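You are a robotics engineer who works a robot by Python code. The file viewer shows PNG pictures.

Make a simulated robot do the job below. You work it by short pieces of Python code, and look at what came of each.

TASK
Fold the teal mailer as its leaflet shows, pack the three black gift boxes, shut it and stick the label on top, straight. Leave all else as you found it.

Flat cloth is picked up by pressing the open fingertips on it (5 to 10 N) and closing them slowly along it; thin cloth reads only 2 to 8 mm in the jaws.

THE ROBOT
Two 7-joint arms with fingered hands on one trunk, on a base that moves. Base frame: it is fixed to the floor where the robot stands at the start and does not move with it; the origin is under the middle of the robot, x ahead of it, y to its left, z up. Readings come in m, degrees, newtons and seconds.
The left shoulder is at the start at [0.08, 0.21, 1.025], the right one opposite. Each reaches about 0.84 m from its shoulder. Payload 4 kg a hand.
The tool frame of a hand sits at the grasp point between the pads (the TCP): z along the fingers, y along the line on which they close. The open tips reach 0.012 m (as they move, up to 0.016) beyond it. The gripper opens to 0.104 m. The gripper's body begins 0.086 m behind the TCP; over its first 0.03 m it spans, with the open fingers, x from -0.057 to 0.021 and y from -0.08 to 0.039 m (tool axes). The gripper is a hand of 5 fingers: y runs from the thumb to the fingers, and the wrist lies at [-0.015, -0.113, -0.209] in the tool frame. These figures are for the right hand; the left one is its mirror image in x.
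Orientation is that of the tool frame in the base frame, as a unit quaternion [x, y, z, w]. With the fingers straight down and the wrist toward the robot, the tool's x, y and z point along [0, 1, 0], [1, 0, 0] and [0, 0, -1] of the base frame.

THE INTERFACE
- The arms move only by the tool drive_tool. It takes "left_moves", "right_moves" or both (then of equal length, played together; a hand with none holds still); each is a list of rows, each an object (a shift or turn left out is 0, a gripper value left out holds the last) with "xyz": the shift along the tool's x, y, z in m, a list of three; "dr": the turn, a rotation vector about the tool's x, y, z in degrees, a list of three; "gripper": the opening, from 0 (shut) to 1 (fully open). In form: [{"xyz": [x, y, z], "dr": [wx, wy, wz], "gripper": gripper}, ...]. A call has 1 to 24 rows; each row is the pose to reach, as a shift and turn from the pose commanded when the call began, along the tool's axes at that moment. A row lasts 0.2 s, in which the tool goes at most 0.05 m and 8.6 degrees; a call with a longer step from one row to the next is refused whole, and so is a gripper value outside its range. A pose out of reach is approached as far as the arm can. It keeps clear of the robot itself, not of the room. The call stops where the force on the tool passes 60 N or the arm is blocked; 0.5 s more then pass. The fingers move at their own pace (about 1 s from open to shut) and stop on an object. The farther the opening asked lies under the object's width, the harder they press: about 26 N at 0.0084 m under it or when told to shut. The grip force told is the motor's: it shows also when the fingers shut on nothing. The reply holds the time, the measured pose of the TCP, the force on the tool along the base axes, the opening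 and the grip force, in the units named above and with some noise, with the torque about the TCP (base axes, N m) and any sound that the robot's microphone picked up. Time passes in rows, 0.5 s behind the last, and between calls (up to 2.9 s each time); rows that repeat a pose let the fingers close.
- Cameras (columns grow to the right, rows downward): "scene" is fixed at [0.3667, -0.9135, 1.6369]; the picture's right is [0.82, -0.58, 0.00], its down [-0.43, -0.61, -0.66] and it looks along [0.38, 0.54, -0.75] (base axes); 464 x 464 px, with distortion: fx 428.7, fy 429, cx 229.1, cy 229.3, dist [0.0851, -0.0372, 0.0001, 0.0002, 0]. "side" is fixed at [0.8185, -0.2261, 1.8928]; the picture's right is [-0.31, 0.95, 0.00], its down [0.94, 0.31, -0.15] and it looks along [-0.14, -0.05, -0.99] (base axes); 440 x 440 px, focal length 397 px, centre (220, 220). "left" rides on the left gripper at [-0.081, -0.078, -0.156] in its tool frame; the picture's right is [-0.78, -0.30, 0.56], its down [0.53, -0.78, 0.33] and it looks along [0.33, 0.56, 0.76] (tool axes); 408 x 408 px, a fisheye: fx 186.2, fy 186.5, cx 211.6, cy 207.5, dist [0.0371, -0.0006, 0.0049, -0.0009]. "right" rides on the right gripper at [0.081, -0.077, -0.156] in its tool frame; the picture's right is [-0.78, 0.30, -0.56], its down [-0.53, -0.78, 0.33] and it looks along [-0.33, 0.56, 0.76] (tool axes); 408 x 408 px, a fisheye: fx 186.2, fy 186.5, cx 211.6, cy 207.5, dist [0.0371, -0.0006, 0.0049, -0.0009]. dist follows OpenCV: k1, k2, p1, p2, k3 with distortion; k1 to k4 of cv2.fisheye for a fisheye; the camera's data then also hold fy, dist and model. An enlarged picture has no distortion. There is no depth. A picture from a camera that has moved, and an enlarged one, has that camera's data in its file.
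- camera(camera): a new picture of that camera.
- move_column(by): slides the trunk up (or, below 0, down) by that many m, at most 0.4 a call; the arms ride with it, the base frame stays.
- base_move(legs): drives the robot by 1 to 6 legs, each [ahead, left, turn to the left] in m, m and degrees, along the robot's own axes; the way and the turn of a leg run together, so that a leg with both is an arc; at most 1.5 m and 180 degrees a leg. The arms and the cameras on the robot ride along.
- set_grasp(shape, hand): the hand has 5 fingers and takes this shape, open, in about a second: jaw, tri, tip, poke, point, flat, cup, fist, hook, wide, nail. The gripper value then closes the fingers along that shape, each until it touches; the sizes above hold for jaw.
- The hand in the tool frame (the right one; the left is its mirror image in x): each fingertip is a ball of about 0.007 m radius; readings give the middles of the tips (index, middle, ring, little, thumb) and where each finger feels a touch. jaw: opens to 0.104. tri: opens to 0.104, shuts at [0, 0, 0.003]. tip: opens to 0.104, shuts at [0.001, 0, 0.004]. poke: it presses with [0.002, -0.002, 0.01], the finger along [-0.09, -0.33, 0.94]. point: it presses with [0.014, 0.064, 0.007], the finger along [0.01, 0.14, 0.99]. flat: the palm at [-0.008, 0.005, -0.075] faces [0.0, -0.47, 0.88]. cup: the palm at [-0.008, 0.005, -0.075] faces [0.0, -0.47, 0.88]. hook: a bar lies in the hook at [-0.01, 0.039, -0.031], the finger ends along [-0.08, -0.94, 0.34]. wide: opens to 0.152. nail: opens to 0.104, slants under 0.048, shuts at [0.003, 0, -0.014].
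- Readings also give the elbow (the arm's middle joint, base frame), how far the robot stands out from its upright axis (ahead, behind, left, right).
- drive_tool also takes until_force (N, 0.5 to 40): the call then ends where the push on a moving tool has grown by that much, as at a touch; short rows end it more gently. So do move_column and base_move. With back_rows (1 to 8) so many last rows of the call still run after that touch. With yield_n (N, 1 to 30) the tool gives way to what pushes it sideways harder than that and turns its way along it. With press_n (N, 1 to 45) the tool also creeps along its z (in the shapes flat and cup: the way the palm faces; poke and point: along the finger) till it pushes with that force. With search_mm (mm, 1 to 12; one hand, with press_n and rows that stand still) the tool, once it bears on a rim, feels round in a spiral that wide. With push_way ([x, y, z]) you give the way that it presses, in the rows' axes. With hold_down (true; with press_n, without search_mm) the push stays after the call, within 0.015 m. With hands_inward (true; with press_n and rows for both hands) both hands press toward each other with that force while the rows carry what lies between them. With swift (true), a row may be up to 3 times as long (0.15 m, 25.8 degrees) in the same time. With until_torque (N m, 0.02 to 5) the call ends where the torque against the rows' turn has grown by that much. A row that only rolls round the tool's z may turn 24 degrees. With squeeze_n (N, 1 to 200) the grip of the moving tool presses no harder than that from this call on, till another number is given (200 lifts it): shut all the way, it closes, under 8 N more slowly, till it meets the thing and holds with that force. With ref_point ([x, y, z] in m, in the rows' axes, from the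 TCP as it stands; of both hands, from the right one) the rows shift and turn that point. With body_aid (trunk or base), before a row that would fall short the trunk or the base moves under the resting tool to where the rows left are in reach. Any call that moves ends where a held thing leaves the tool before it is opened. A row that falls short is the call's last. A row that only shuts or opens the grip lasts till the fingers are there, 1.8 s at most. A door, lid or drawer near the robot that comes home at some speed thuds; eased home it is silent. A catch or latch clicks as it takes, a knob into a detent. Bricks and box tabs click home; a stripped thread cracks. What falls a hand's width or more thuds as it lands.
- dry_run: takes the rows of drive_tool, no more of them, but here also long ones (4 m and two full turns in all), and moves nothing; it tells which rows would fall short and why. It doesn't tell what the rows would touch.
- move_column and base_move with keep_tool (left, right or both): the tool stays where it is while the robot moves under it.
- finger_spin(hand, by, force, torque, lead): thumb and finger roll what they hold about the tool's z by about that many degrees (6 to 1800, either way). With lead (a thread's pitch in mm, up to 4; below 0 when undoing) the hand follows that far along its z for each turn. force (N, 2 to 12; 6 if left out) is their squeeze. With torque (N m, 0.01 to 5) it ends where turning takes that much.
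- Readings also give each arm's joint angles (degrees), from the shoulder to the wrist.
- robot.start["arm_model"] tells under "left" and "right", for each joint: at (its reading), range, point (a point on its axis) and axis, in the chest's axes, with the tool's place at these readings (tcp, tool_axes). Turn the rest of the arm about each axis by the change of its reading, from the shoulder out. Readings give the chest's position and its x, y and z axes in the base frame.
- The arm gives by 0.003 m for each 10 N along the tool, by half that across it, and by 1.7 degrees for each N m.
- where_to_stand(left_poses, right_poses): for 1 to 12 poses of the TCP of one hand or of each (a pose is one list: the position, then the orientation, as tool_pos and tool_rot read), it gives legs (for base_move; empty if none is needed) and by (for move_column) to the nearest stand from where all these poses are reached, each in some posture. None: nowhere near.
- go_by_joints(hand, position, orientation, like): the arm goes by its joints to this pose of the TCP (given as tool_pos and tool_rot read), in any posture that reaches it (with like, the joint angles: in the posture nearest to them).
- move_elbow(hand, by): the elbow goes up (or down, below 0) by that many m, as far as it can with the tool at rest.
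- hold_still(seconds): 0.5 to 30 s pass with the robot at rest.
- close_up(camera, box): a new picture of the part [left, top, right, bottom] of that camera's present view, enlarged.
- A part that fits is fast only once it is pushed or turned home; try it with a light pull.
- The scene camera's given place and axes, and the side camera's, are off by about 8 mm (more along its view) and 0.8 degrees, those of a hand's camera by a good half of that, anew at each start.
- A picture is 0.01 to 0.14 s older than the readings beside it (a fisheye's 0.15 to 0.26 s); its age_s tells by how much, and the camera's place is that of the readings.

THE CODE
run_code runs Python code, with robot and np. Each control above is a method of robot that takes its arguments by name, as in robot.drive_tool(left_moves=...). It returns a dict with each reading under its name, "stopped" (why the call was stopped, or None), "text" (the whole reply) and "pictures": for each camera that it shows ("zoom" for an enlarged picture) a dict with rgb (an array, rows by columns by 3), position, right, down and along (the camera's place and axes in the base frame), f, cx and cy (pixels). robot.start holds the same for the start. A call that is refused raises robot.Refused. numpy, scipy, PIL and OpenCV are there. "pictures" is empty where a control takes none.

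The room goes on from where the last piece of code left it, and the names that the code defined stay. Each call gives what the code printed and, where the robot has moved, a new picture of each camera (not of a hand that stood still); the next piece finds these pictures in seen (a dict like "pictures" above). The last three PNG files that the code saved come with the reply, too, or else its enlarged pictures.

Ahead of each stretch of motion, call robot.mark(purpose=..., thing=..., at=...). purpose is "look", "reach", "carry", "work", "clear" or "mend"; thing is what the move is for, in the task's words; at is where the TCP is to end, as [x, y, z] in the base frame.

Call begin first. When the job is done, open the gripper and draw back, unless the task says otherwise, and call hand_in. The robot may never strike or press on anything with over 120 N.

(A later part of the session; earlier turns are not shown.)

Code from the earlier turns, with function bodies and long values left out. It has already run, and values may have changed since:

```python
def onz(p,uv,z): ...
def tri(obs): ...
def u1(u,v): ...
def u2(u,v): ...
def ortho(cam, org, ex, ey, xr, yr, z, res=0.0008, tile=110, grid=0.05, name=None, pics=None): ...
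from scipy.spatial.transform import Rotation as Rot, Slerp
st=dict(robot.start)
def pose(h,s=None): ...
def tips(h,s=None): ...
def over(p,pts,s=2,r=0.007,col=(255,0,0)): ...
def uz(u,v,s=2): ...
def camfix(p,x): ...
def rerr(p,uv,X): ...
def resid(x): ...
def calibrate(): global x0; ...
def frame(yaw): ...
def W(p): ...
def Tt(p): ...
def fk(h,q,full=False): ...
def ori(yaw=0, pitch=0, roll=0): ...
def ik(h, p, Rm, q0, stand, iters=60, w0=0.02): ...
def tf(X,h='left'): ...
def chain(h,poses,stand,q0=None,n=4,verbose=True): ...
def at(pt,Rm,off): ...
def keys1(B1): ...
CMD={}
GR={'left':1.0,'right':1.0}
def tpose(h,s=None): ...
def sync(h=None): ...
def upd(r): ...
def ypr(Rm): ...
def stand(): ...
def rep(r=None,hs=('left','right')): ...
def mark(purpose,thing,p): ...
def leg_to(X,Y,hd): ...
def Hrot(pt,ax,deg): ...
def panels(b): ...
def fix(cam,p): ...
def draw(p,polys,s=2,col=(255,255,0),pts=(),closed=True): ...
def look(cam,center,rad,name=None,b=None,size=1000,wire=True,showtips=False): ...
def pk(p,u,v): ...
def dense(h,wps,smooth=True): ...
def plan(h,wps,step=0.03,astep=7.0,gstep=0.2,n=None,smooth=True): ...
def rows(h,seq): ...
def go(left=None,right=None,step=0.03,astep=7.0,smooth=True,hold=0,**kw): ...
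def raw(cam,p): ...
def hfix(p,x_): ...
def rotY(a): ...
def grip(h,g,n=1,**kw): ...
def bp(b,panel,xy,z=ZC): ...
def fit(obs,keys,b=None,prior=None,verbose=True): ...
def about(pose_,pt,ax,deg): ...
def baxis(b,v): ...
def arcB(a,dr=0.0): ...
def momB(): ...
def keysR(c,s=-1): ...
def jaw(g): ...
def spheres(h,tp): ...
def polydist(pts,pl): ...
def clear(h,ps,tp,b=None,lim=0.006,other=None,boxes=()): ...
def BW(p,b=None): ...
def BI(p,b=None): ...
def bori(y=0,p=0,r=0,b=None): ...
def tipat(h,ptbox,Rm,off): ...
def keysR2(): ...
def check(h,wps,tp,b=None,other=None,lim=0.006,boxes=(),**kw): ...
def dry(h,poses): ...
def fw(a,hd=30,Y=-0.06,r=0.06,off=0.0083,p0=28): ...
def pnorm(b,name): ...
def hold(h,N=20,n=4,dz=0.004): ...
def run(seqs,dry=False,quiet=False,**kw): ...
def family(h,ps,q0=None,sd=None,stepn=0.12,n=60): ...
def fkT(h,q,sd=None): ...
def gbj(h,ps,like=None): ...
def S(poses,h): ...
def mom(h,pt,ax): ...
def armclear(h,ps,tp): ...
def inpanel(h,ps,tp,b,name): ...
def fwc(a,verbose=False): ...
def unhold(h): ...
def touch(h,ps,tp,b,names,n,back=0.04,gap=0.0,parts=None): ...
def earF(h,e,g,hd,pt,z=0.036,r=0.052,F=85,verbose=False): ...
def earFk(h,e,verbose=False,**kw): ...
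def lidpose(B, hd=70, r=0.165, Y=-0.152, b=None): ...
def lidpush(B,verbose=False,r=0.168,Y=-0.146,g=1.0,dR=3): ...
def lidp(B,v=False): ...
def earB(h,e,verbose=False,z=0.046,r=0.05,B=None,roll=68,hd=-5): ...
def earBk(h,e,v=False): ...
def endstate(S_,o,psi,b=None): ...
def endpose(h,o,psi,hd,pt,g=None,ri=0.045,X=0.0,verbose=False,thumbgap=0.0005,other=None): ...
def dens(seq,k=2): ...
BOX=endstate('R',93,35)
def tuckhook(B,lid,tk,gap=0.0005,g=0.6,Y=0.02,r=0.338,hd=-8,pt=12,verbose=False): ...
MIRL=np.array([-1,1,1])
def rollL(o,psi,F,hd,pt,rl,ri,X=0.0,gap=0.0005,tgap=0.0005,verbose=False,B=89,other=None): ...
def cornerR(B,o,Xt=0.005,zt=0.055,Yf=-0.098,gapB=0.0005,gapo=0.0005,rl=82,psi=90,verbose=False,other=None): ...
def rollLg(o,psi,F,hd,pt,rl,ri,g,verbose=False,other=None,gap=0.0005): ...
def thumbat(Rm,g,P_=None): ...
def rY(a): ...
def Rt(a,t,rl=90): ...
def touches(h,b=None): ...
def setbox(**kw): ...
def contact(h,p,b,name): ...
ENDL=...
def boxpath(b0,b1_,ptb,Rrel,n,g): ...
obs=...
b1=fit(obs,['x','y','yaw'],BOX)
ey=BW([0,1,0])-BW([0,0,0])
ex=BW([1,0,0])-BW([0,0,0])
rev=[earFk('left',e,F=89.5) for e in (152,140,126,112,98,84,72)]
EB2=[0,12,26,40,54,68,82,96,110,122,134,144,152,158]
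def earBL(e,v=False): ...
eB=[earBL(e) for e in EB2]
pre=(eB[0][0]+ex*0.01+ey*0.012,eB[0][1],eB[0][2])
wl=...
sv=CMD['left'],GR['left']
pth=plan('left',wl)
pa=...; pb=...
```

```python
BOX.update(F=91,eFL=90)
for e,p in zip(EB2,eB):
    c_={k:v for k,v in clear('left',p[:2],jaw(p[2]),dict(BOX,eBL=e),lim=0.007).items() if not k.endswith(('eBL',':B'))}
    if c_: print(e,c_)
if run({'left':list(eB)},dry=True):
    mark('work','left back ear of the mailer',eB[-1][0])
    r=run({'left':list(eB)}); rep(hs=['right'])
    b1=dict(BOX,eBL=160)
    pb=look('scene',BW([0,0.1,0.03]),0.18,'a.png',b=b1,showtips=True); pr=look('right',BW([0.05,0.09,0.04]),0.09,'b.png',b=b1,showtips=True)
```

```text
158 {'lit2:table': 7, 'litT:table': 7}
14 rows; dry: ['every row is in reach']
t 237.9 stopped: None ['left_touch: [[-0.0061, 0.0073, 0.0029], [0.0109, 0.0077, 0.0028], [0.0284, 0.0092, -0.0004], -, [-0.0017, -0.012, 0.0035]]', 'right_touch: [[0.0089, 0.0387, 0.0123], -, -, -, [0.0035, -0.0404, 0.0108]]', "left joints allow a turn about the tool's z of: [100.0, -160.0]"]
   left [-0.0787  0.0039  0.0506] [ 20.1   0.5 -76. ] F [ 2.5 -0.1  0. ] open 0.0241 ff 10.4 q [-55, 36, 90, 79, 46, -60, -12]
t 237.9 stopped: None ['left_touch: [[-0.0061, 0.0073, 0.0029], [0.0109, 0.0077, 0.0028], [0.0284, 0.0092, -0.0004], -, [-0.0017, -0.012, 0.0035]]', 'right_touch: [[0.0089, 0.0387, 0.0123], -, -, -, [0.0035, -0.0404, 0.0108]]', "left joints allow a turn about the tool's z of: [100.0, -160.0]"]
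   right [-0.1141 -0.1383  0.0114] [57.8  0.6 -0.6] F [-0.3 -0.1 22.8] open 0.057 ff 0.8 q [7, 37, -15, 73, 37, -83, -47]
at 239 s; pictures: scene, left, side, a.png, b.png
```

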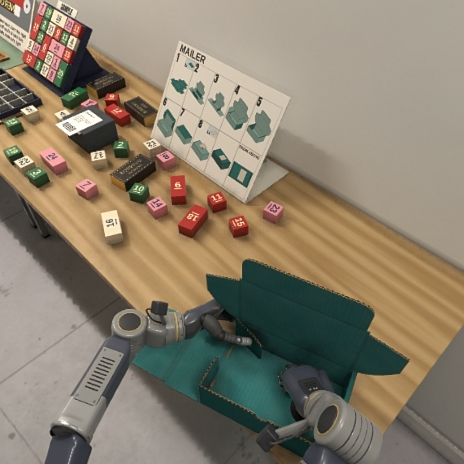

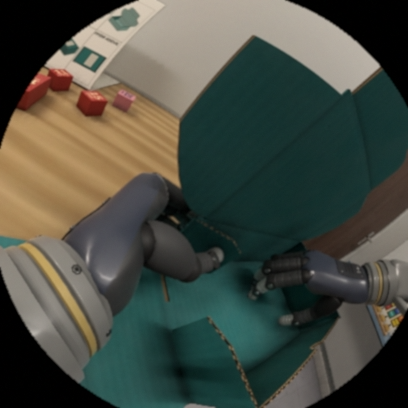

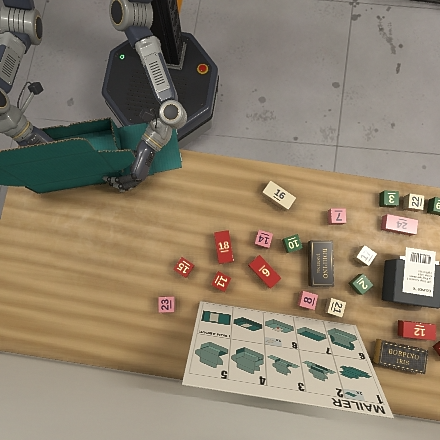

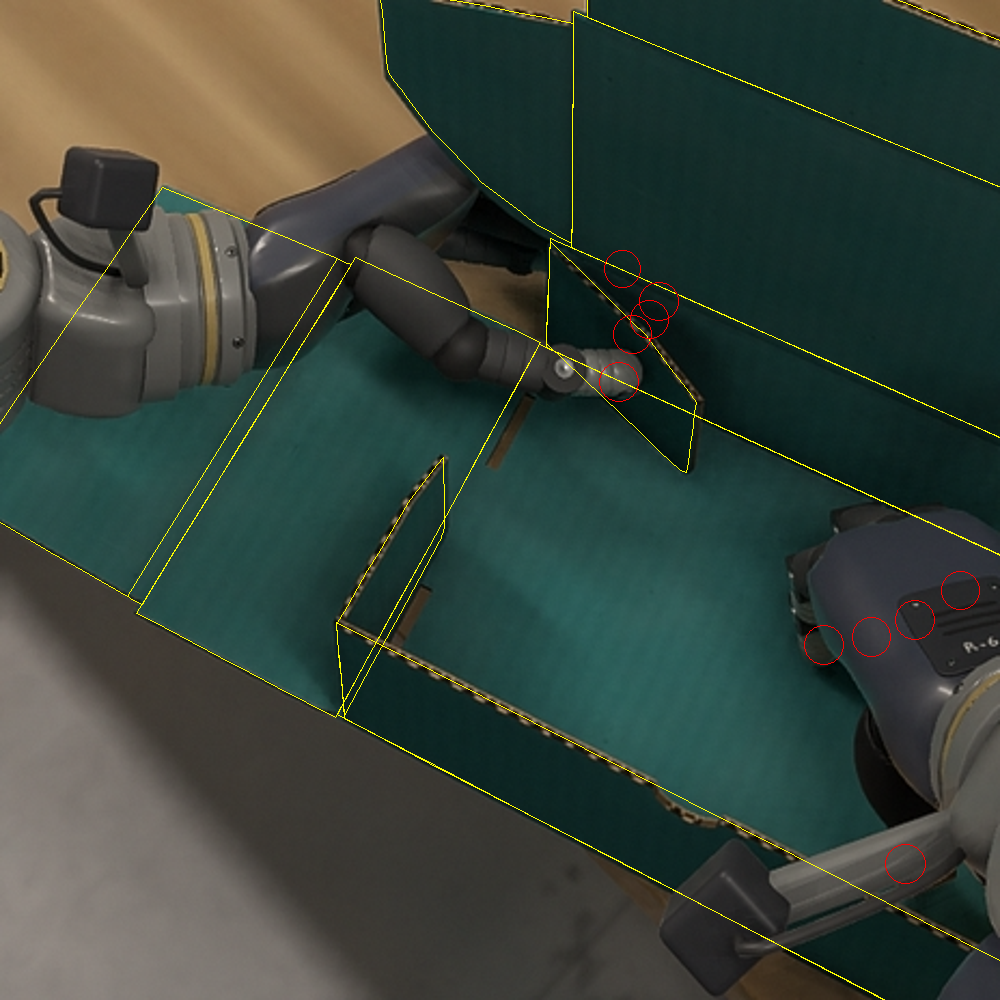

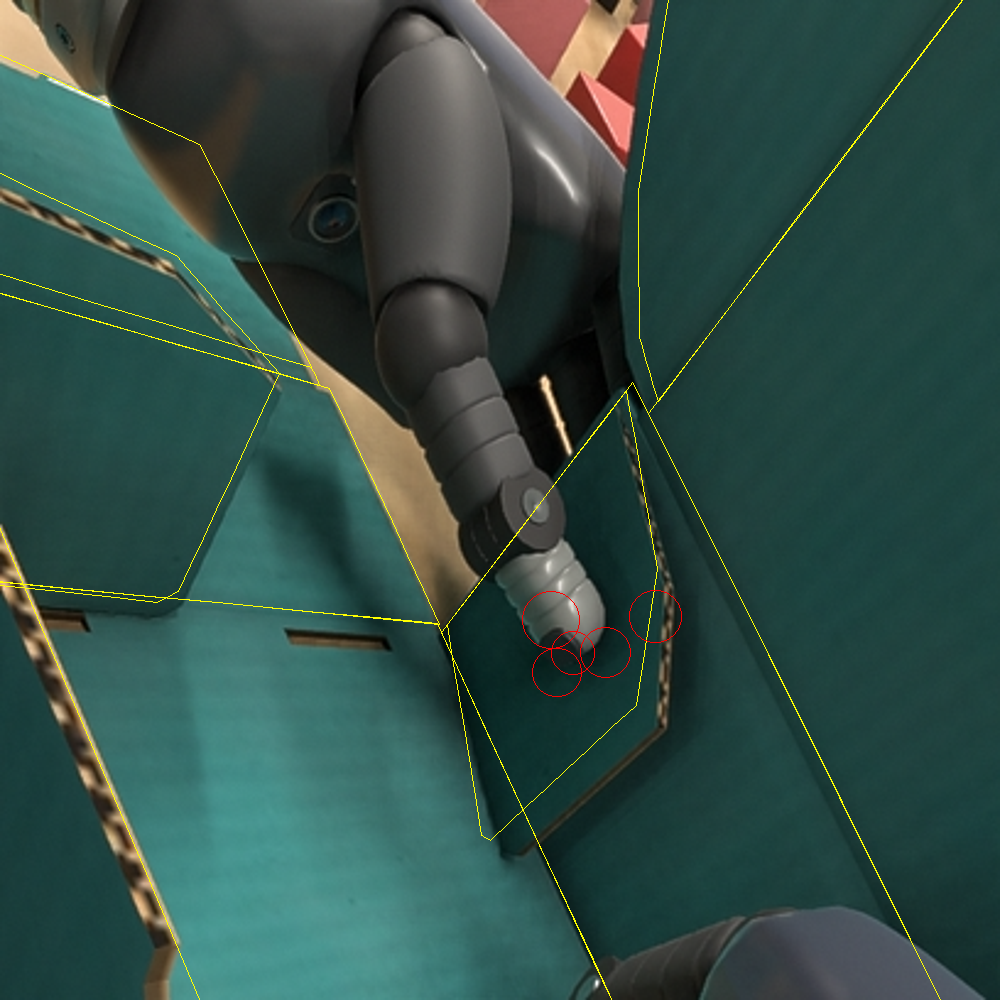

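```python
sync('left'); BOX.update(eBL=90)
rev=[earBL(e) for e in (150,138,124,110,96,84,72)]
sq=[endpose('left',*k) for k in ENDL]
for k,p in list(zip(ENDL,sq))[:5]:
    b=endstate('L',k[0],k[1]); print(k[:2],contact('left',p,b,'iL'),np.round(p[0],3),{a:v for a,v in clear('left',p[:2],jaw(p[2]),b,lim=0.015).items() if 'iL' not in a and 'sL' not in a})
S0=sq[0]; hdv=Rot.from_euler('z',BOX['yaw']-50,degrees=True).as_matrix()[:,0]
wl=[(rev[-1][0]+ey*0.05+[0,0,0.012],rev[-1][1],0.62),(BW([-0.02,0.29,0.075]),bori(-32,32,-42),0.55),(S0[0]-hdv*0.10+[0,0,0.10],bori(-50,62,-10),0.5),(S0[0]-hdv*0.095+[0,0,0.0],bori(-50,72,0),0.5),(S0[0]-hdv*0.045+[0,0,-0.016],S0[1],0.5),(S0[0]+[0,0,-0.012],S0[1],0.5)]
sv=CMD['left'],GR['left']; CMD['left']=rev[-1][:2]; GR['left']=rev[-1][2]
check('left',wl,None,lim=0.012); pth=plan('left',wl,step=0.035,astep=8)
CMD['left'],GR['left']=sv
print(len(pth), run({'left':rev+pth},dry=True))
_=chain('left',[p[:2] for p in rev[::3]+wl+sq[::3]],stand())
```

```text
(0, 0) ('mid1', [-0.052, 0.257]) [-0.239  0.113 -0.073] {}
(11, 6) ('mid1', [-0.051, 0.264]) [-0.241  0.119 -0.04 ] {}
(23, 10) ('mid1', [-0.046, 0.271]) [-0.24   0.12  -0.004] {}
(35, 12) ('idx2', [-0.046, 0.259]) [-0.234  0.119  0.032] {}
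(48, 12) ('idx2', [-0.031, 0.258]) [-0.22   0.111  0.063] {}
24 rows; dry: ['left hand would fall short: row 18, 19, 20, 21 (row 18: joint 3, 6 at its end (1 is at the shoulder); short by 0.016 m and 8.0 degrees; another posture of the arm reaches the last pose; with body_aid the robot looks for a place from which the rows are in reach)']
17 False
left [-0.083  0.004  0.052] q [-57.  32.  88.  81.  48. -57.  -9.] err 0.0000 elbow [-0.53  0.02  0.11] margin 50
left [-0.094  0.032  0.052] q [-53.  26.  81.  85.  49. -59.  -3.] err 0.0000 elbow [-0.54  0.05  0.09] margin 54
left [-0.094  0.066  0.052] q [-43.  23.  72.  85.  48. -63.  -1.] err 0.0000 elbow [-0.53  0.07  0.08] margin 52
left [-0.11   0.113  0.064] q [-32.  21.  67.  88.  51. -70.  -0.] err 0.0000 elbow [-0.52  0.09  0.08] margin 45
left [-0.23   0.172  0.075] q [-37. -17.  64. 109.  78. -56. -20.] err 0.0000 elbow [-0.68  0.2   0.07] margin 38
left [-0.324  0.165  0.027] q [   8.  -29.   28.   96.  120.  -72. -104.] err 0.0000 elbow [-0.75  0.13  0.1 ] margin 37
left [-0.32   0.162 -0.073] q [  17.  -13.   26.   59.  119.  -94. -133.] err 0.0000 elbow [-0.68  0.13  0.07] margin 21
left [-0.277  0.136 -0.089] q [  21.   -8.   15.   53.  121.  -89. -138.] err 0.0000 elbow [-0.65  0.13  0.06] margin 26
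left [-0.239  0.113 -0.085] q [  25.   -5.    3.   52.  125.  -82. -141.] err 0.0000 elbow [-0.64  0.14  0.06] margin 31
left [-0.239  0.113 -0.073] q [  31.   -7.   -2.   56.  124.  -81. -138.] err 0.0000 elbow [-0.64  0.13  0.06] margin 34
left [-0.234  0.119  0.032] q [  30.   -8.    4.   89.  101.  -77. -102.] err 0.0000 elbow [-0.65  0.13  0.07] margin 38
left [-0.186  0.074  0.098] q [ 26.  15.  -4.  84.  90. -87. -81.] err 0.0000 elbow [-0.54  0.19  0.06] margin 28
left [-0.161  0.021  0.103] q [ 23.  23. -13.  80.  87. -82. -76.] err 0.0000 elbow [-0.5   0.2   0.08] margin 33
at 240 s; pictures: scene, side
```

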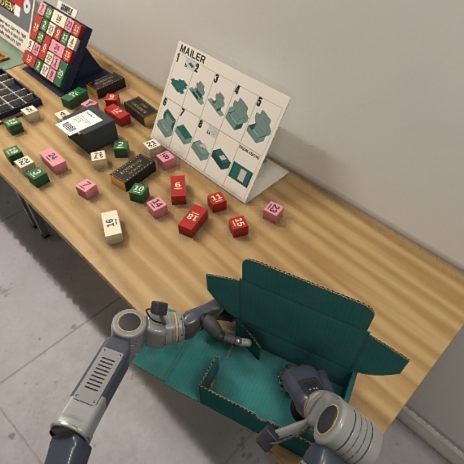

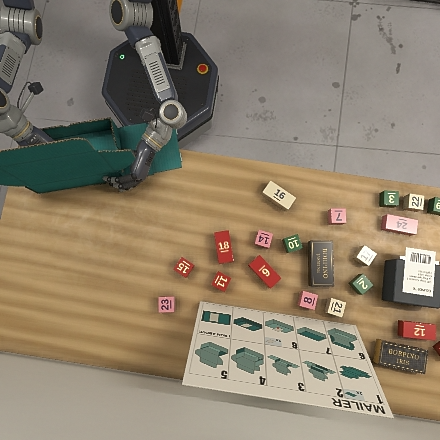

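```python
def after(h,seq,wps,**kw):
    sv=CMD[h],GR[h]; CMD[h]=seq[-1][:2]; GR[h]=seq[-1][2]
    try: return plan(h,wps,**kw)
    finally: CMD[h],GR[h]=sv
def mincl(h,seq,b=None,lim=0.012,skip=(),**kw):
    o={}
    for p in seq:
        for k,v in clear(h,p[:2],jaw(p[2]),b,lim=lim,**kw).items():
            if not any(s in k for s in skip): o[k]=min(o.get(k,99),v)
    return o
def dtxt(h,seq):
    k_=int(np.ceil(len(seq)/24)); r=robot.dry_run(**{h+'_moves':rows(h,(seq[::-1][::k_])[::-1])}); return r['text'].split('\n')[0][:150]
rev2=rev[::2]
for name,wl in {
 'A':[(rev[-1][0]+ey*0.06+[0,0,0.015],bori(-12,8,-62),0.62),(BW([0.03,0.30,0.09]),bori(-55,45,-30),0.55),(BW([-0.04,0.33,0.04]),bori(-65,66,-5),0.5),(BW([-0.07,0.33,-0.06]),bori(-58,70,0),0.5),(S0[0]-hdv*0.04+[0,0,-0.016],S0[1],0.5),(S0[0]+[0,0,-0.012],S0[1],0.5)],
 'B':[(rev[-1][0]+ey*0.06+[0,0,0.02],bori(-20,12,-55),0.62),(BW([0.04,0.28,0.11]),bori(-65,45,-20),0.55),(BW([-0.02,0.335,0.06]),bori(-75,60,0),0.5),(BW([-0.06,0.335,-0.06]),bori(-65,68,0),0.5),(S0[0]-hdv*0.04+[0,0,-0.016],S0[1],0.5),(S0[0]+[0,0,-0.012],S0[1],0.5)],
 'C':[(rev[-1][0]+ey*0.06+[0,0,0.015],bori(-12,8,-62),0.62),(BW([0.06,0.33,0.09]),bori(-55,45,-30),0.55),(BW([-0.02,0.37,0.04]),bori(-65,66,-5),0.5),(BW([-0.06,0.35,-0.06]),bori(-58,70,0),0.5),(S0[0]-hdv*0.04+[0,0,-0.016],S0[1],0.5),(S0[0]+[0,0,-0.012],S0[1],0.5)]}.items():
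    pth=after('left',rev,wl,step=0.035,astep=8); print(name,len(pth),mincl('left',pth),dtxt('left',rev+pth),'|',dtxt('left',rev+pth+sq))
    globals()['pth'+name]=pth
```

```text
A 18 {} every row is in reach | every row is in reach
B 19 {} every row is in reach | every row is in reach
C 18 {} every row is in reach | every row is in reach
at 240 s; pictures: scene, side
```

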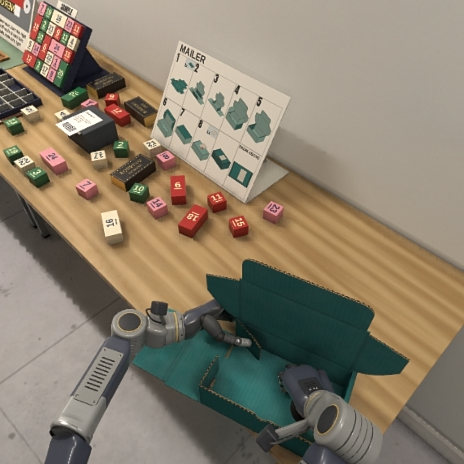

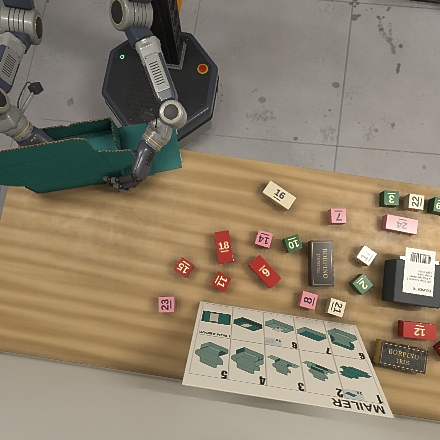

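```python
rev=[earBL(e) for e in (146,130,114,98,85,72)]
full=rev+pthA
print(len(full),dtxt('left',full))
if run({'left':list(full)},dry=True):
    mark('reach','left end wall of the mailer',full[-1][0])
    r=run({'left':list(full)}); sync('left'); print(np.round(tpose('left')[0]-full[-1][0],4))
    pa=look('side',BW([0,0.15,0.03]),0.2,'a.png',showtips=True); pb=look('scene',BW([0,0.13,0.03]),0.2,'b.png',showtips=True)
    print(dtxt('left',sq))
```

```text
24 every row is in reach
24 rows; dry: ['every row is in reach']
t 244.8 stopped: None ['right_touch: [[0.0093, 0.0381, 0.0119], -, -, -, [0.0027, -0.0411, 0.0108]]', "left joints allow a turn about the tool's z of: [50.0, -80.0]"]
   left [-0.2388  0.1101 -0.0871] [-31.8  72.1  -0.3] F [0.3 0.9 0. ] open 0.0524 ff 0.0 q [-20, -6, 38, 51, 135, -79, -144]
[-0.0001 -0.0028 -0.0026]
every row is in reach
at 245 s; pictures: scene, left, side, a.png, b.png
```

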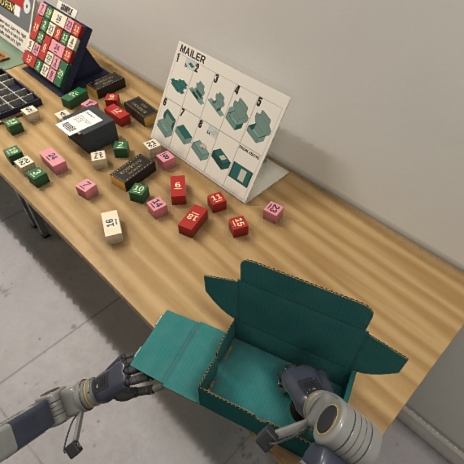

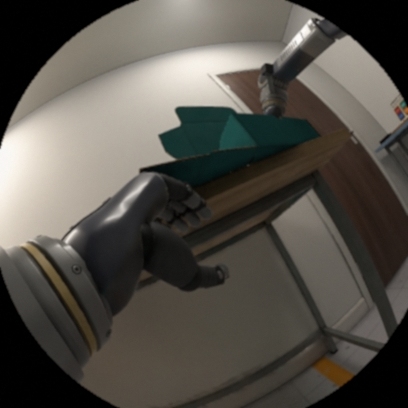

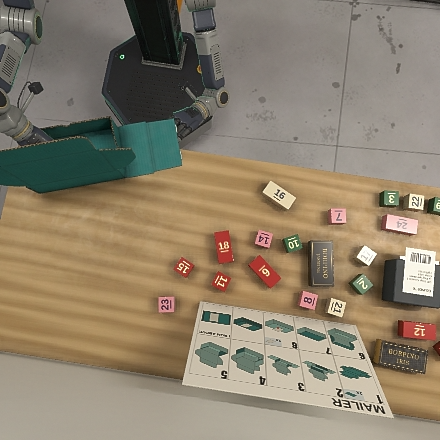

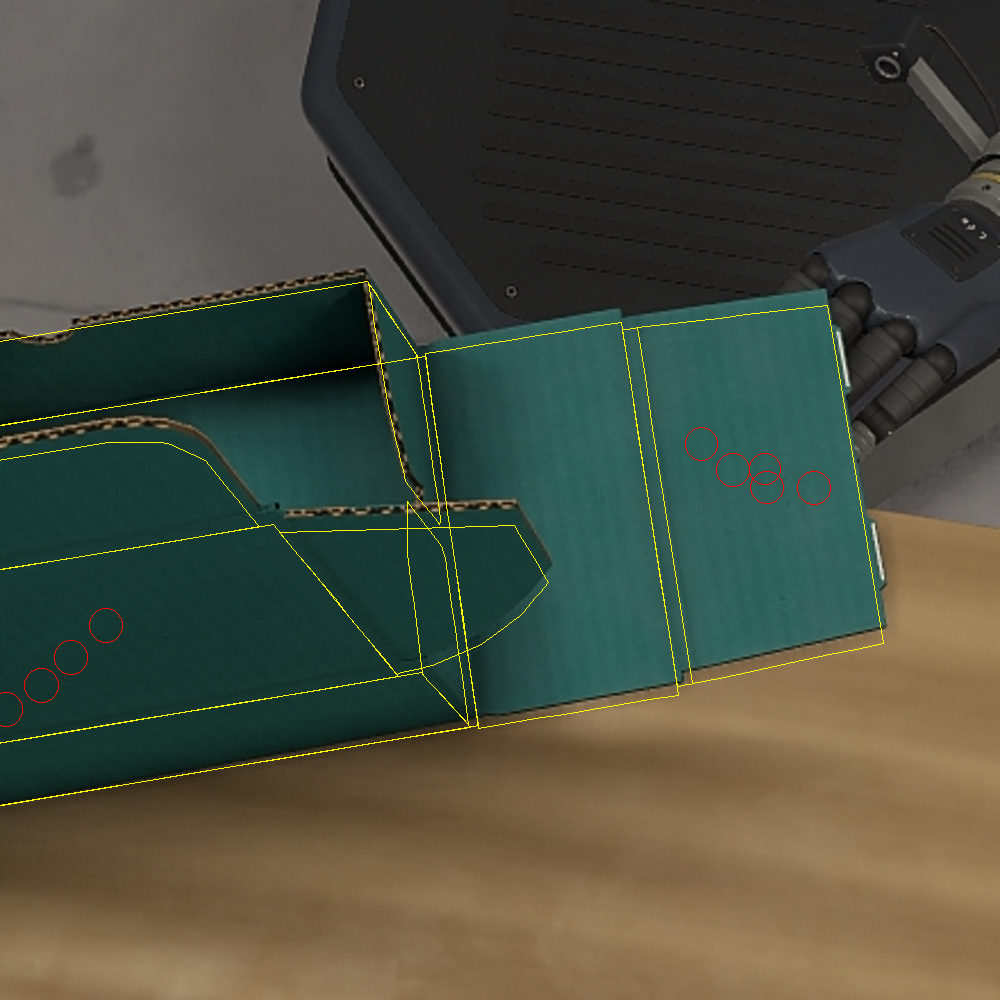

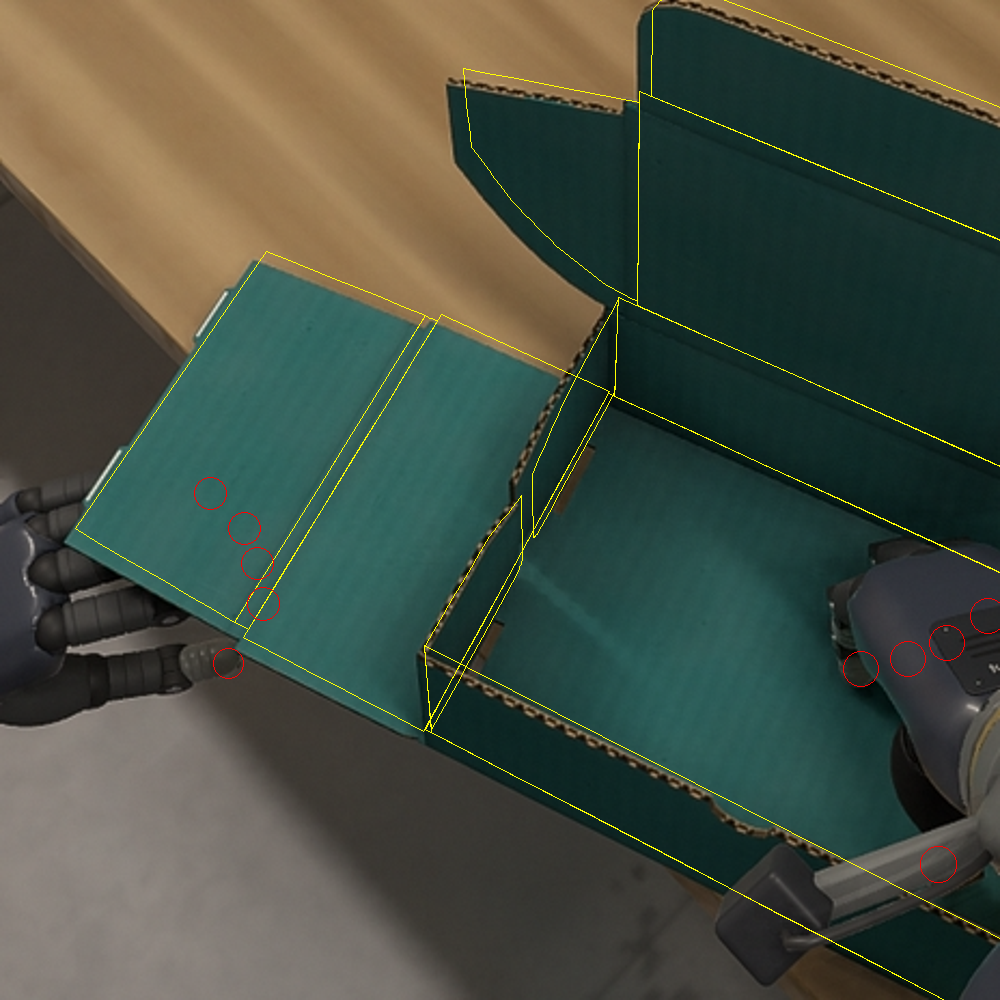

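```python
obs=[(pa,(825,289),'iL',(-0.0705,0.283)),(pa,(885,627),'iL',(0.0705,0.283)),(pa,(620,308),'oL',(-0.0775,0.201)),(pa,(366,272),'F',(-0.1535,0.1197)),(pa,(417,487),'eFL',(-0.136,0.1915)),
(pb,(66,541),'iL',(-0.0705,0.283)),(pb,(254,261),'iL',(0.0705,0.283)),(pb,(419,653),'F',(-0.1535,0.1197)),(pb,(605,308),'eBL',(0.1525,0.1197)),(pb,(513,481),'eBL',(0.136,0.1915)),(pb,(514,500),'eFL',(-0.136,0.1915)),(pb,(591,447),'base',(0.0555,0.116)),(pb,(448,81),'dL',(0.272,0.18)),(pa,(516,502),'dL',(0.272,0.18))]
b1=fit(obs,['x','y','yaw','F','B','lid','eFL','eBL'],BOX); BOX.update(b1)
ey=BW([0,1,0])-BW([0,0,0]); ex=BW([1,0,0])-BW([0,0,0])
ENDL[8:]=[(90,20,90,50,0.58,0.045,0.008),(90.5,35,90,47,0.58,0.045,0.008),(90.5,50,90,43,0.58,0.045,0.008),(90,65,90,38,0.58,0.044,0.008)]
ENDL[3:8]=[(35,12,61,61,0.5,0.033,-0.022),(48,12,69,57,0.54,0.04,-0.012),(61,12,77,54,0.58,0.042,-0.003),(74,12,84,53,0.58,0.044,0.004),(85,12,88,52,0.58,0.045,0.008)]
sq=[endpose('left',*k) for k in ENDL]
for k,p in zip(ENDL,sq):
    b=endstate('L',k[0],k[1]); c_={a:v for a,v in clear('left',p[:2],jaw(p[2]),b,lim=0.008,other=('right',tpose('right'),jaw(0.55))).items() if 'iL' not in a and 'sL' not in a}
    if c_: print(k[:2],c_)
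full=[sq[0]]
for a_,b_ in zip(sq[:-1],sq[1:]):
    n=2 if (np.linalg.norm(a_[0]-b_[0])>0.03 or np.degrees(Rot.from_matrix(a_[1].T@b_[1]).magnitude())>7.5) else 1
    d=dens([a_,b_],n)[1:]; full+=[(p,R_,b_[2]) for p,R_,g in d]
print(len(full),dtxt('left',full))
```

```text
{'x': (-0.1211, 1.0), 'y': (-0.0961, 0.5), 'yaw': (19.3632, 0.2), 'F': (92.7146, 0.9), 'B': (90.8134, 0.7), 'lid': (2.5357, 1.1), 'eFL': (88.9366, 0.8), 'eBL': (86.5758, 0.9)}
res mm [0.6 0.7 0.7 1.8 4.2 0.7 0.2 1.2 0.7 0.1 0.6 0.5 0.3 0.8]
18 every row is in reach
at 245 s; pictures: scene, side
```

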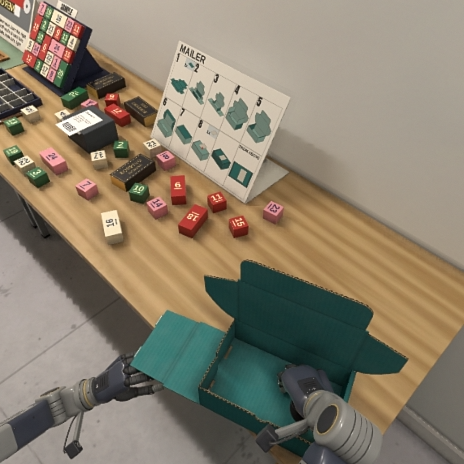

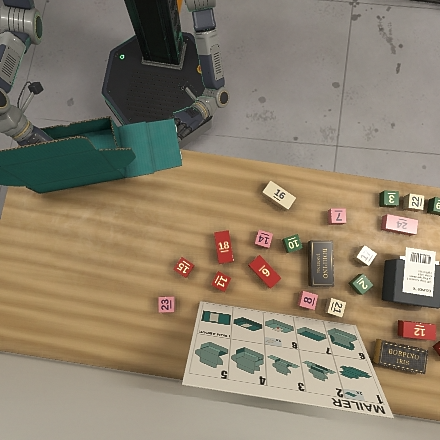

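```python
mark('work','left end wall of the mailer',full[-1][0])
r=run({'left':list(full)}); rep(hs=['right'])
b1=endstate('L',90,65); c=BW([0,0.12,0.06])
pa=look('side',c,0.14,'a.png',b=b1,showtips=True); pb=look('scene',c,0.14,'b.png',b=b1,showtips=True); pr=look('right',c,0.11,'c.png',b=b1,showtips=True)
```

```text
t 248.8 stopped: None ['left_touch: [[-0.0107, 0.0408, 0.0124], [0.0079, 0.0362, 0.0123], -, -, -]', 'right_touch: [[0.0096, 0.0388, 0.0119], -, -, -, [0.0029, -0.0411, 0.0106]]', "left joints allow a turn about the tool's z of: [130.0, -280.0]"]
   left [-0.1611  0.0129  0.0945] [-70.5  37.9   0.2] F [-0.3  1.4  1.1] open 0.0608 ff 0.0 q [-24, 32, 48, 84, 53, -100, -77]
t 248.8 stopped: None ['left_touch: [[-0.0107, 0.0408, 0.0124], [0.0079, 0.0362, 0.0123], -, -, -]', 'right_touch: [[0.0096, 0.0388, 0.0119], -, -, -, [0.0029, -0.0411, 0.0106]]', "left joints allow a turn about the tool's z of: [130.0, -280.0]"]
   right [-0.1148 -0.1382  0.0116] [57.9  0.5 -0.6] F [-0.5 -0.2 21.9] open 0.0565 ff 1.0 q [7, 37, -15, 73, 37, -83, -47]
at 249 s; pictures: scene, left, side, a.png, b.png, c.png
```

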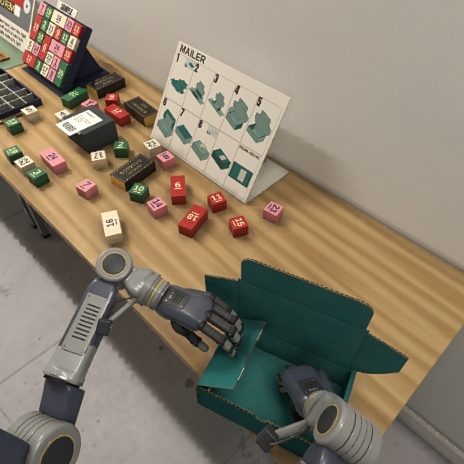

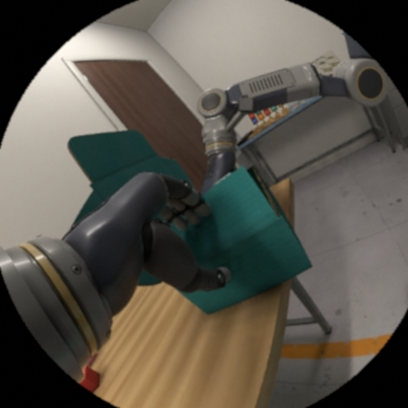

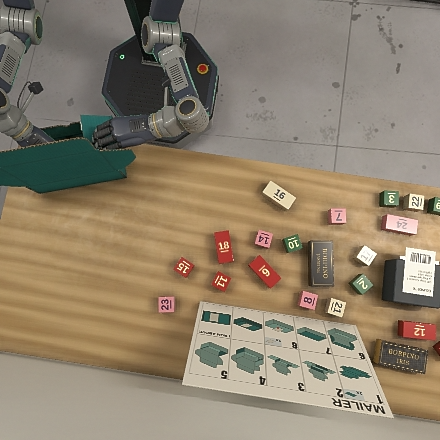

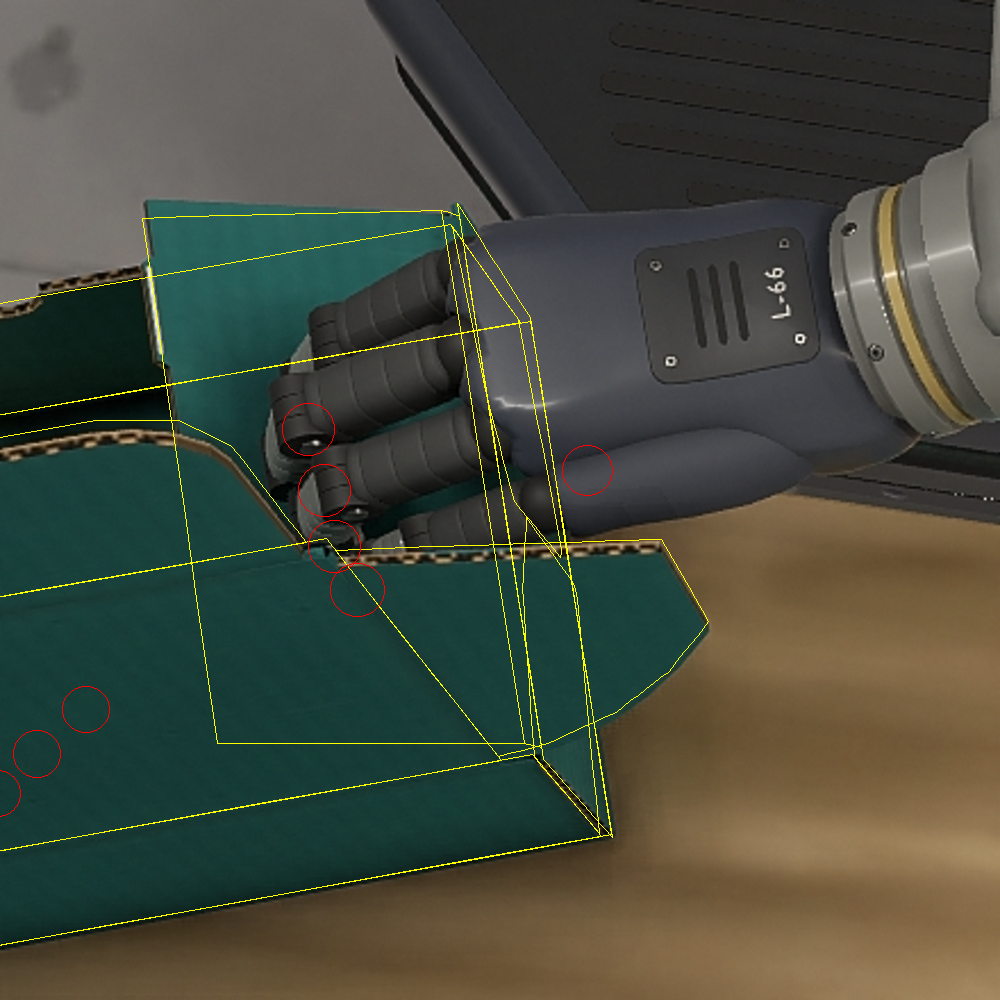

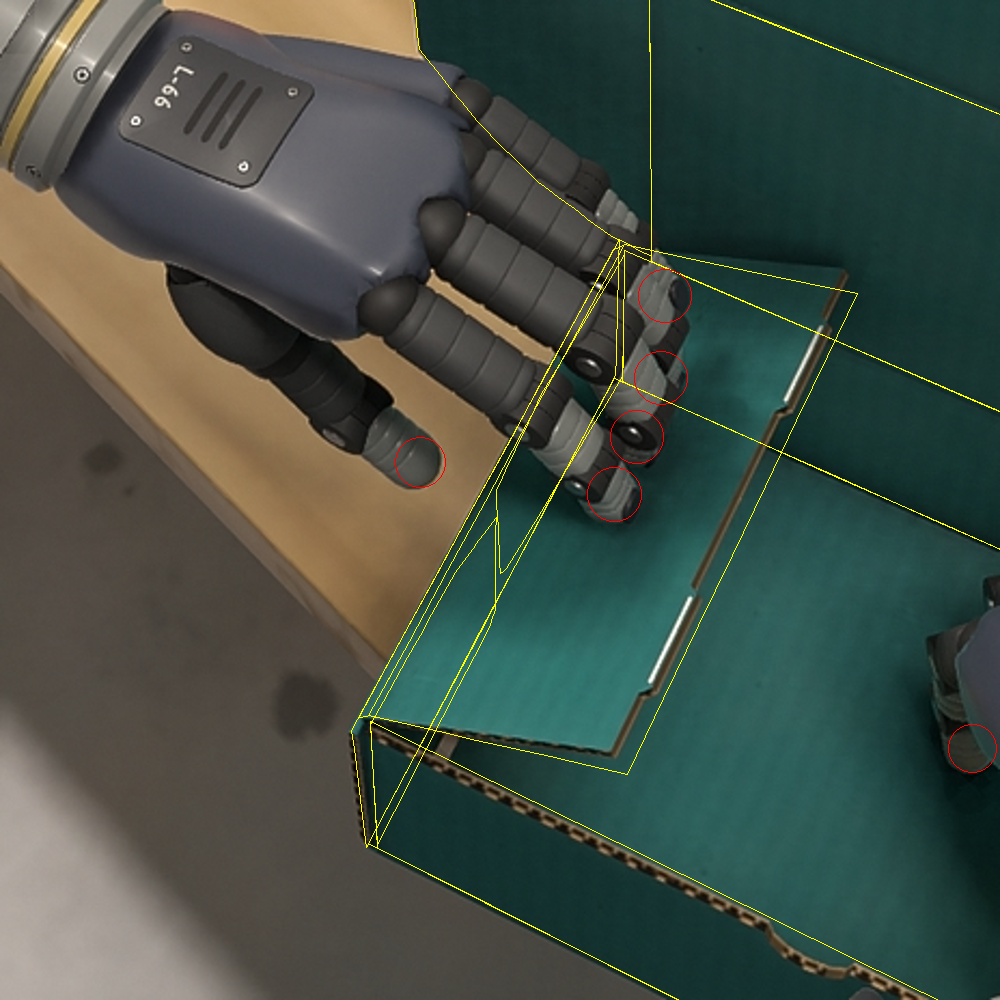

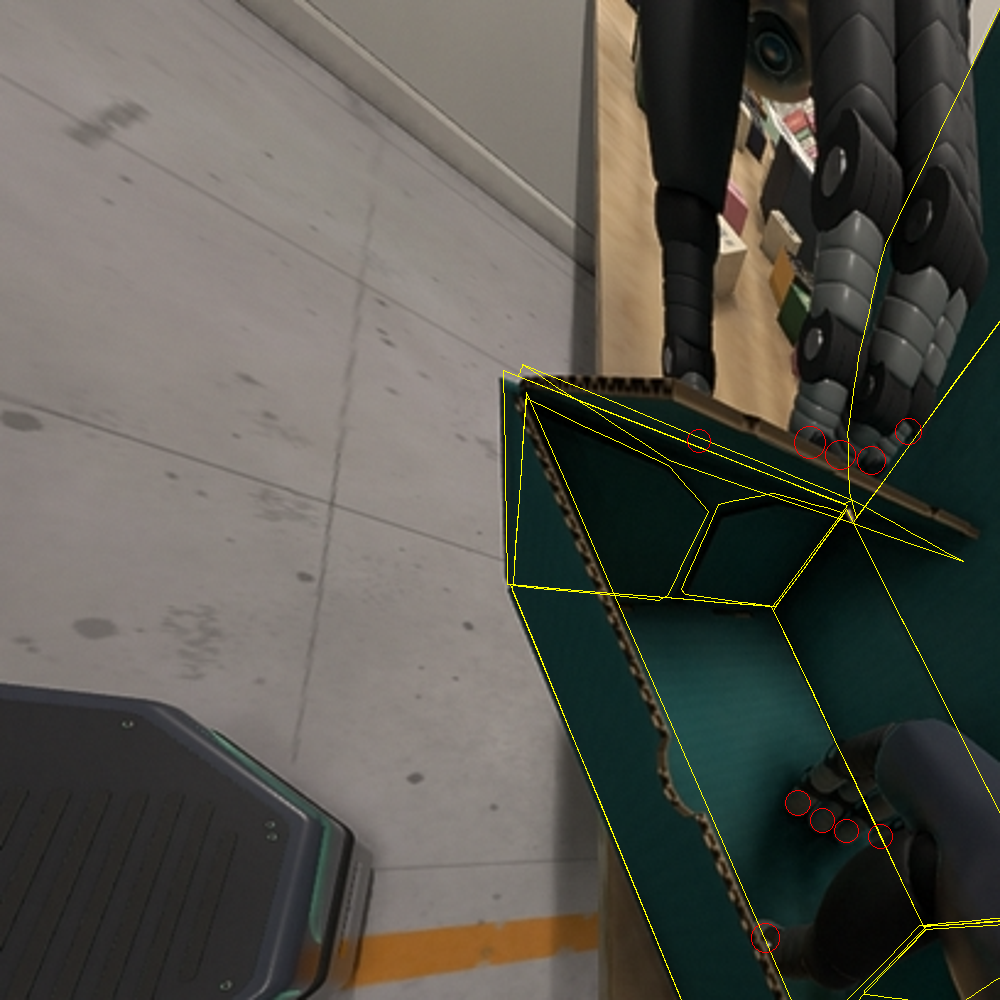

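```python
obs=[(pa,(146,200),'iL',(-0.0705,0.283)),(pa,(458,206),'oL',(-0.0775,0.201)),(pb,(613,754),'iL',(-0.0705,0.283)),(pb,(846,271),'iL',(0.0705,0.283)),(pb,(354,733),'oL',(-0.0775,0.201)),(pb,(367,846),'base',(-0.0765,0.1225)),(pa,(611,836),'base',(0.0765,0.1225)),(pr,(676,386),'iL',(-0.0705,0.283)),(pr,(977,535),'iL',(0.0705,0.283))]
b1=fit(obs,['x','y','oL','iL'],dict(b1,sL=27,iL=27))
print(np.round(inpanel('left',tpose('left'),np.array(st['left_fingertips'])*MIRL,b1,'iL'),4))
BOX.update(x=b1['x'],y=b1['y'],F=91,B=90,eFL=90,eBL=90)
K2=[(90,72,90,37,0.54,0.043,0.008),(90,86,90,33,0.5,0.043,0.008),(90,100,90,28,None,0.044,0.008),(90,114,90,23,None,0.045,0.008),(90,128,90,17,None,0.045,0.008),(90,142,90,11,None,0.046,0.008),(90,156,90,6,None,0.047,0.008),(90,168,90,2,None,0.047,0.008),(90,178,90,0,None,0.047,0.008)]
sq=[endpose('left',*k,verbose=True,thumbgap=0.001,other=('right',tpose('right'),jaw(0.55))) for k in K2]
sync('left')
```

```text
{'x': (-0.1212, 0.5), 'y': (-0.0962, 0.7), 'oL': (90.5694, 0.7), 'iL': (29.9407, 1.0)}
res mm [0.4 1.1 0.7 0.5 0.2 0.6 0.6 0.6 0.5]
[[-0.0074  0.2528 -0.0057]
 [ 0.0092  0.2514 -0.0066]
 [ 0.0255  0.2519 -0.0093]
 [ 0.0417  0.252  -0.0218]
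 [-0.002   0.1779  0.0004]]
90 72 g 0.54 ('midT', 'iL', 0) ri [0.043 0.043 0.043] thumb [-0.003  0.139  0.064] {'idxT:iL': 1, 'midT:iL': 0}
90 86 g 0.50 ('midT', 'iL', 0) ri [0.043 0.043 0.042] thumb [-0.003  0.133  0.06 ] {'thbT:oL': 2, 'idxT:iL': 1, 'midT:iL': 1}
90 100 g 0.49 ('midT', 'iL', 0) ri [0.044 0.044 0.042] thumb [-0.003  0.132  0.055] {'thbT:eFL': 4, 'thbT:oL': 1, 'idxT:iL': 1, 'midT:iL': 0}
90 114 g 0.47 ('midT', 'iL', 0) ri [0.045 0.045 0.043] thumb [-0.003  0.132  0.049] {'thbT:eFL': 4, 'thbT:oL': 1, 'idxT:iL': 1, 'midT:iL': 1, 'rngT:iL': 4}
90 128 g 0.41 ('midT', 'iL', 0) ri [0.045 0.045 0.042] thumb [-0.003  0.132  0.046] {'thbT:eFL': 4, 'thbT:oL': 1, 'idxT:iL': 1, 'midT:iL': 0, 'rngT:iL': 4}
90 142 g 0.34 ('midT', 'iL', 0) ri [0.046 0.046 0.043] thumb [-0.003  0.132  0.042] {'thbT:eFL': 4, 'thbT:oL': 1, 'idxT:iL': 1, 'midT:iL': 0, 'rngT:iL': 3}
90 156 g 0.26 ('midT', 'iL', 0) ri [0.047 0.047 0.044] thumb [-0.003  0.132  0.038] {'thbT:eFL': 4, 'thbT:oL': 1, 'idxT:iL': 1, 'midT:iL': 0, 'rngT:iL': 3}
90 168 g 0.18 ('midT', 'iL', 0) ri [0.047 0.047 0.043] thumb [-0.003  0.132  0.036] {'thbT:eFL': 4, 'thb2:oL': 4, 'thbT:oL': 1, 'idxT:iL': 1, 'midT:iL': 1, 'rngT:iL': 2}
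90 178 g 0.10 ('midT', 'iL', 0) ri [0.047 0.047 0.043] thumb [-0.003  0.132  0.034] {'thbT:eFL': 4, 'thb2:oL': 4, 'thbT:oL': 1, 'idxT:iL': 1, 'midT:iL': 1, 'rngT:iL': 2, 'litT:iL': 4}
at 249 s; pictures: none, as the robot has not moved
```

```python
K2[2]=(90,100,90,28,0.5,0.044,0.008); K2[3]=(90,114,90,23,0.5,0.045,0.008)
sq=[endpose('left',*k,thumbgap=0.001) for k in K2]; sq[-1]=(sq[-1][0],sq[-1][1],0.0)
full=sq+[sq[-1]]*2
if run({'left':list(full)},dry=True):
    mark('work','inner wall of the left end',full[-1][0])
    r=run({'left':list(full)},until_force=12,squeeze_n=7); rep(hs=['right']); print(touches('left'),np.round([BI(t) for t in Tt(tips('left'))],4))
    b1=endstate('L',90,180)
    pa=look('side',c,0.14,'a.png',b=b1,showtips=True); pb=look('scene',c,0.12,'b.png',b=b1,wire=False); pr=look('right',BW([0,0.12,0.03]),0.1,'c.png',b=b1,wire=False)
```

```text
11 rows; dry: ['every row is in reach']
t 252.1 stopped: stopped in row 10 (left hand): the held thing left the tool; the commanded pose is now the measured one ['left_touch: [[-0.0057, 0.0155, 0.0045], [0.0113, 0.0148, 0.0054], -, -, [0.0003, -0.0092, 0.0016]]', 'right_touch: [[0.0104, 0.0394, 0.0112], -, -, -, [0.0026, -0.0408, 0.0111]]', "left joints allow a turn about the tool's z of: [130.0, -230.0]", 'stopped in row 10 (left hand): the held thing left the tool; the commanded pose is now the measured one']
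   left [-0.1615  0.0108  0.0366] [-70.8   1.6   0.1] F [ 0.8 -2.3  1.4] open 0.0273 ff 7.0 q [-24, 37, 30, 82, 20, -102, -67]
t 252.1 stopped: stopped in row 10 (left hand): the held thing left the tool; the commanded pose is now the measured one ['left_touch: [[-0.0057, 0.0155, 0.0045], [0.0113, 0.0148, 0.0054], -, -, [0.0003, -0.0092, 0.0016]]', 'right_touch: [[0.0104, 0.0394, 0.0112], -, -, -, [0.0026, -0.0408, 0.0111]]', "left joints allow a turn about the tool's z of: [130.0, -230.0]", 'stopped in row 10 (left hand): the held thing left the tool; the commanded pose is now the measured one']
   right [-0.114  -0.1394  0.0121] [58.1  0.5 -0.6] F [-1.6  0.9 20.5] open 0.057 ff 0.2 q [7, 37, -15, 73, 37, -83, -47]
[[-0.0083, 0.0987, 0.0325], [0.0087, 0.0993, 0.0316], None, None, [-0.0022, 0.1234, 0.0348]] [[-0.0087  0.0924  0.0334]
 [ 0.009   0.0938  0.0335]
 [ 0.025   0.0919  0.0374]
 [ 0.0405  0.0953  0.0482]
 [-0.0026  0.1293  0.0352]]
at 252 s; pictures: scene, left, side, a.png, b.png, c.png
```

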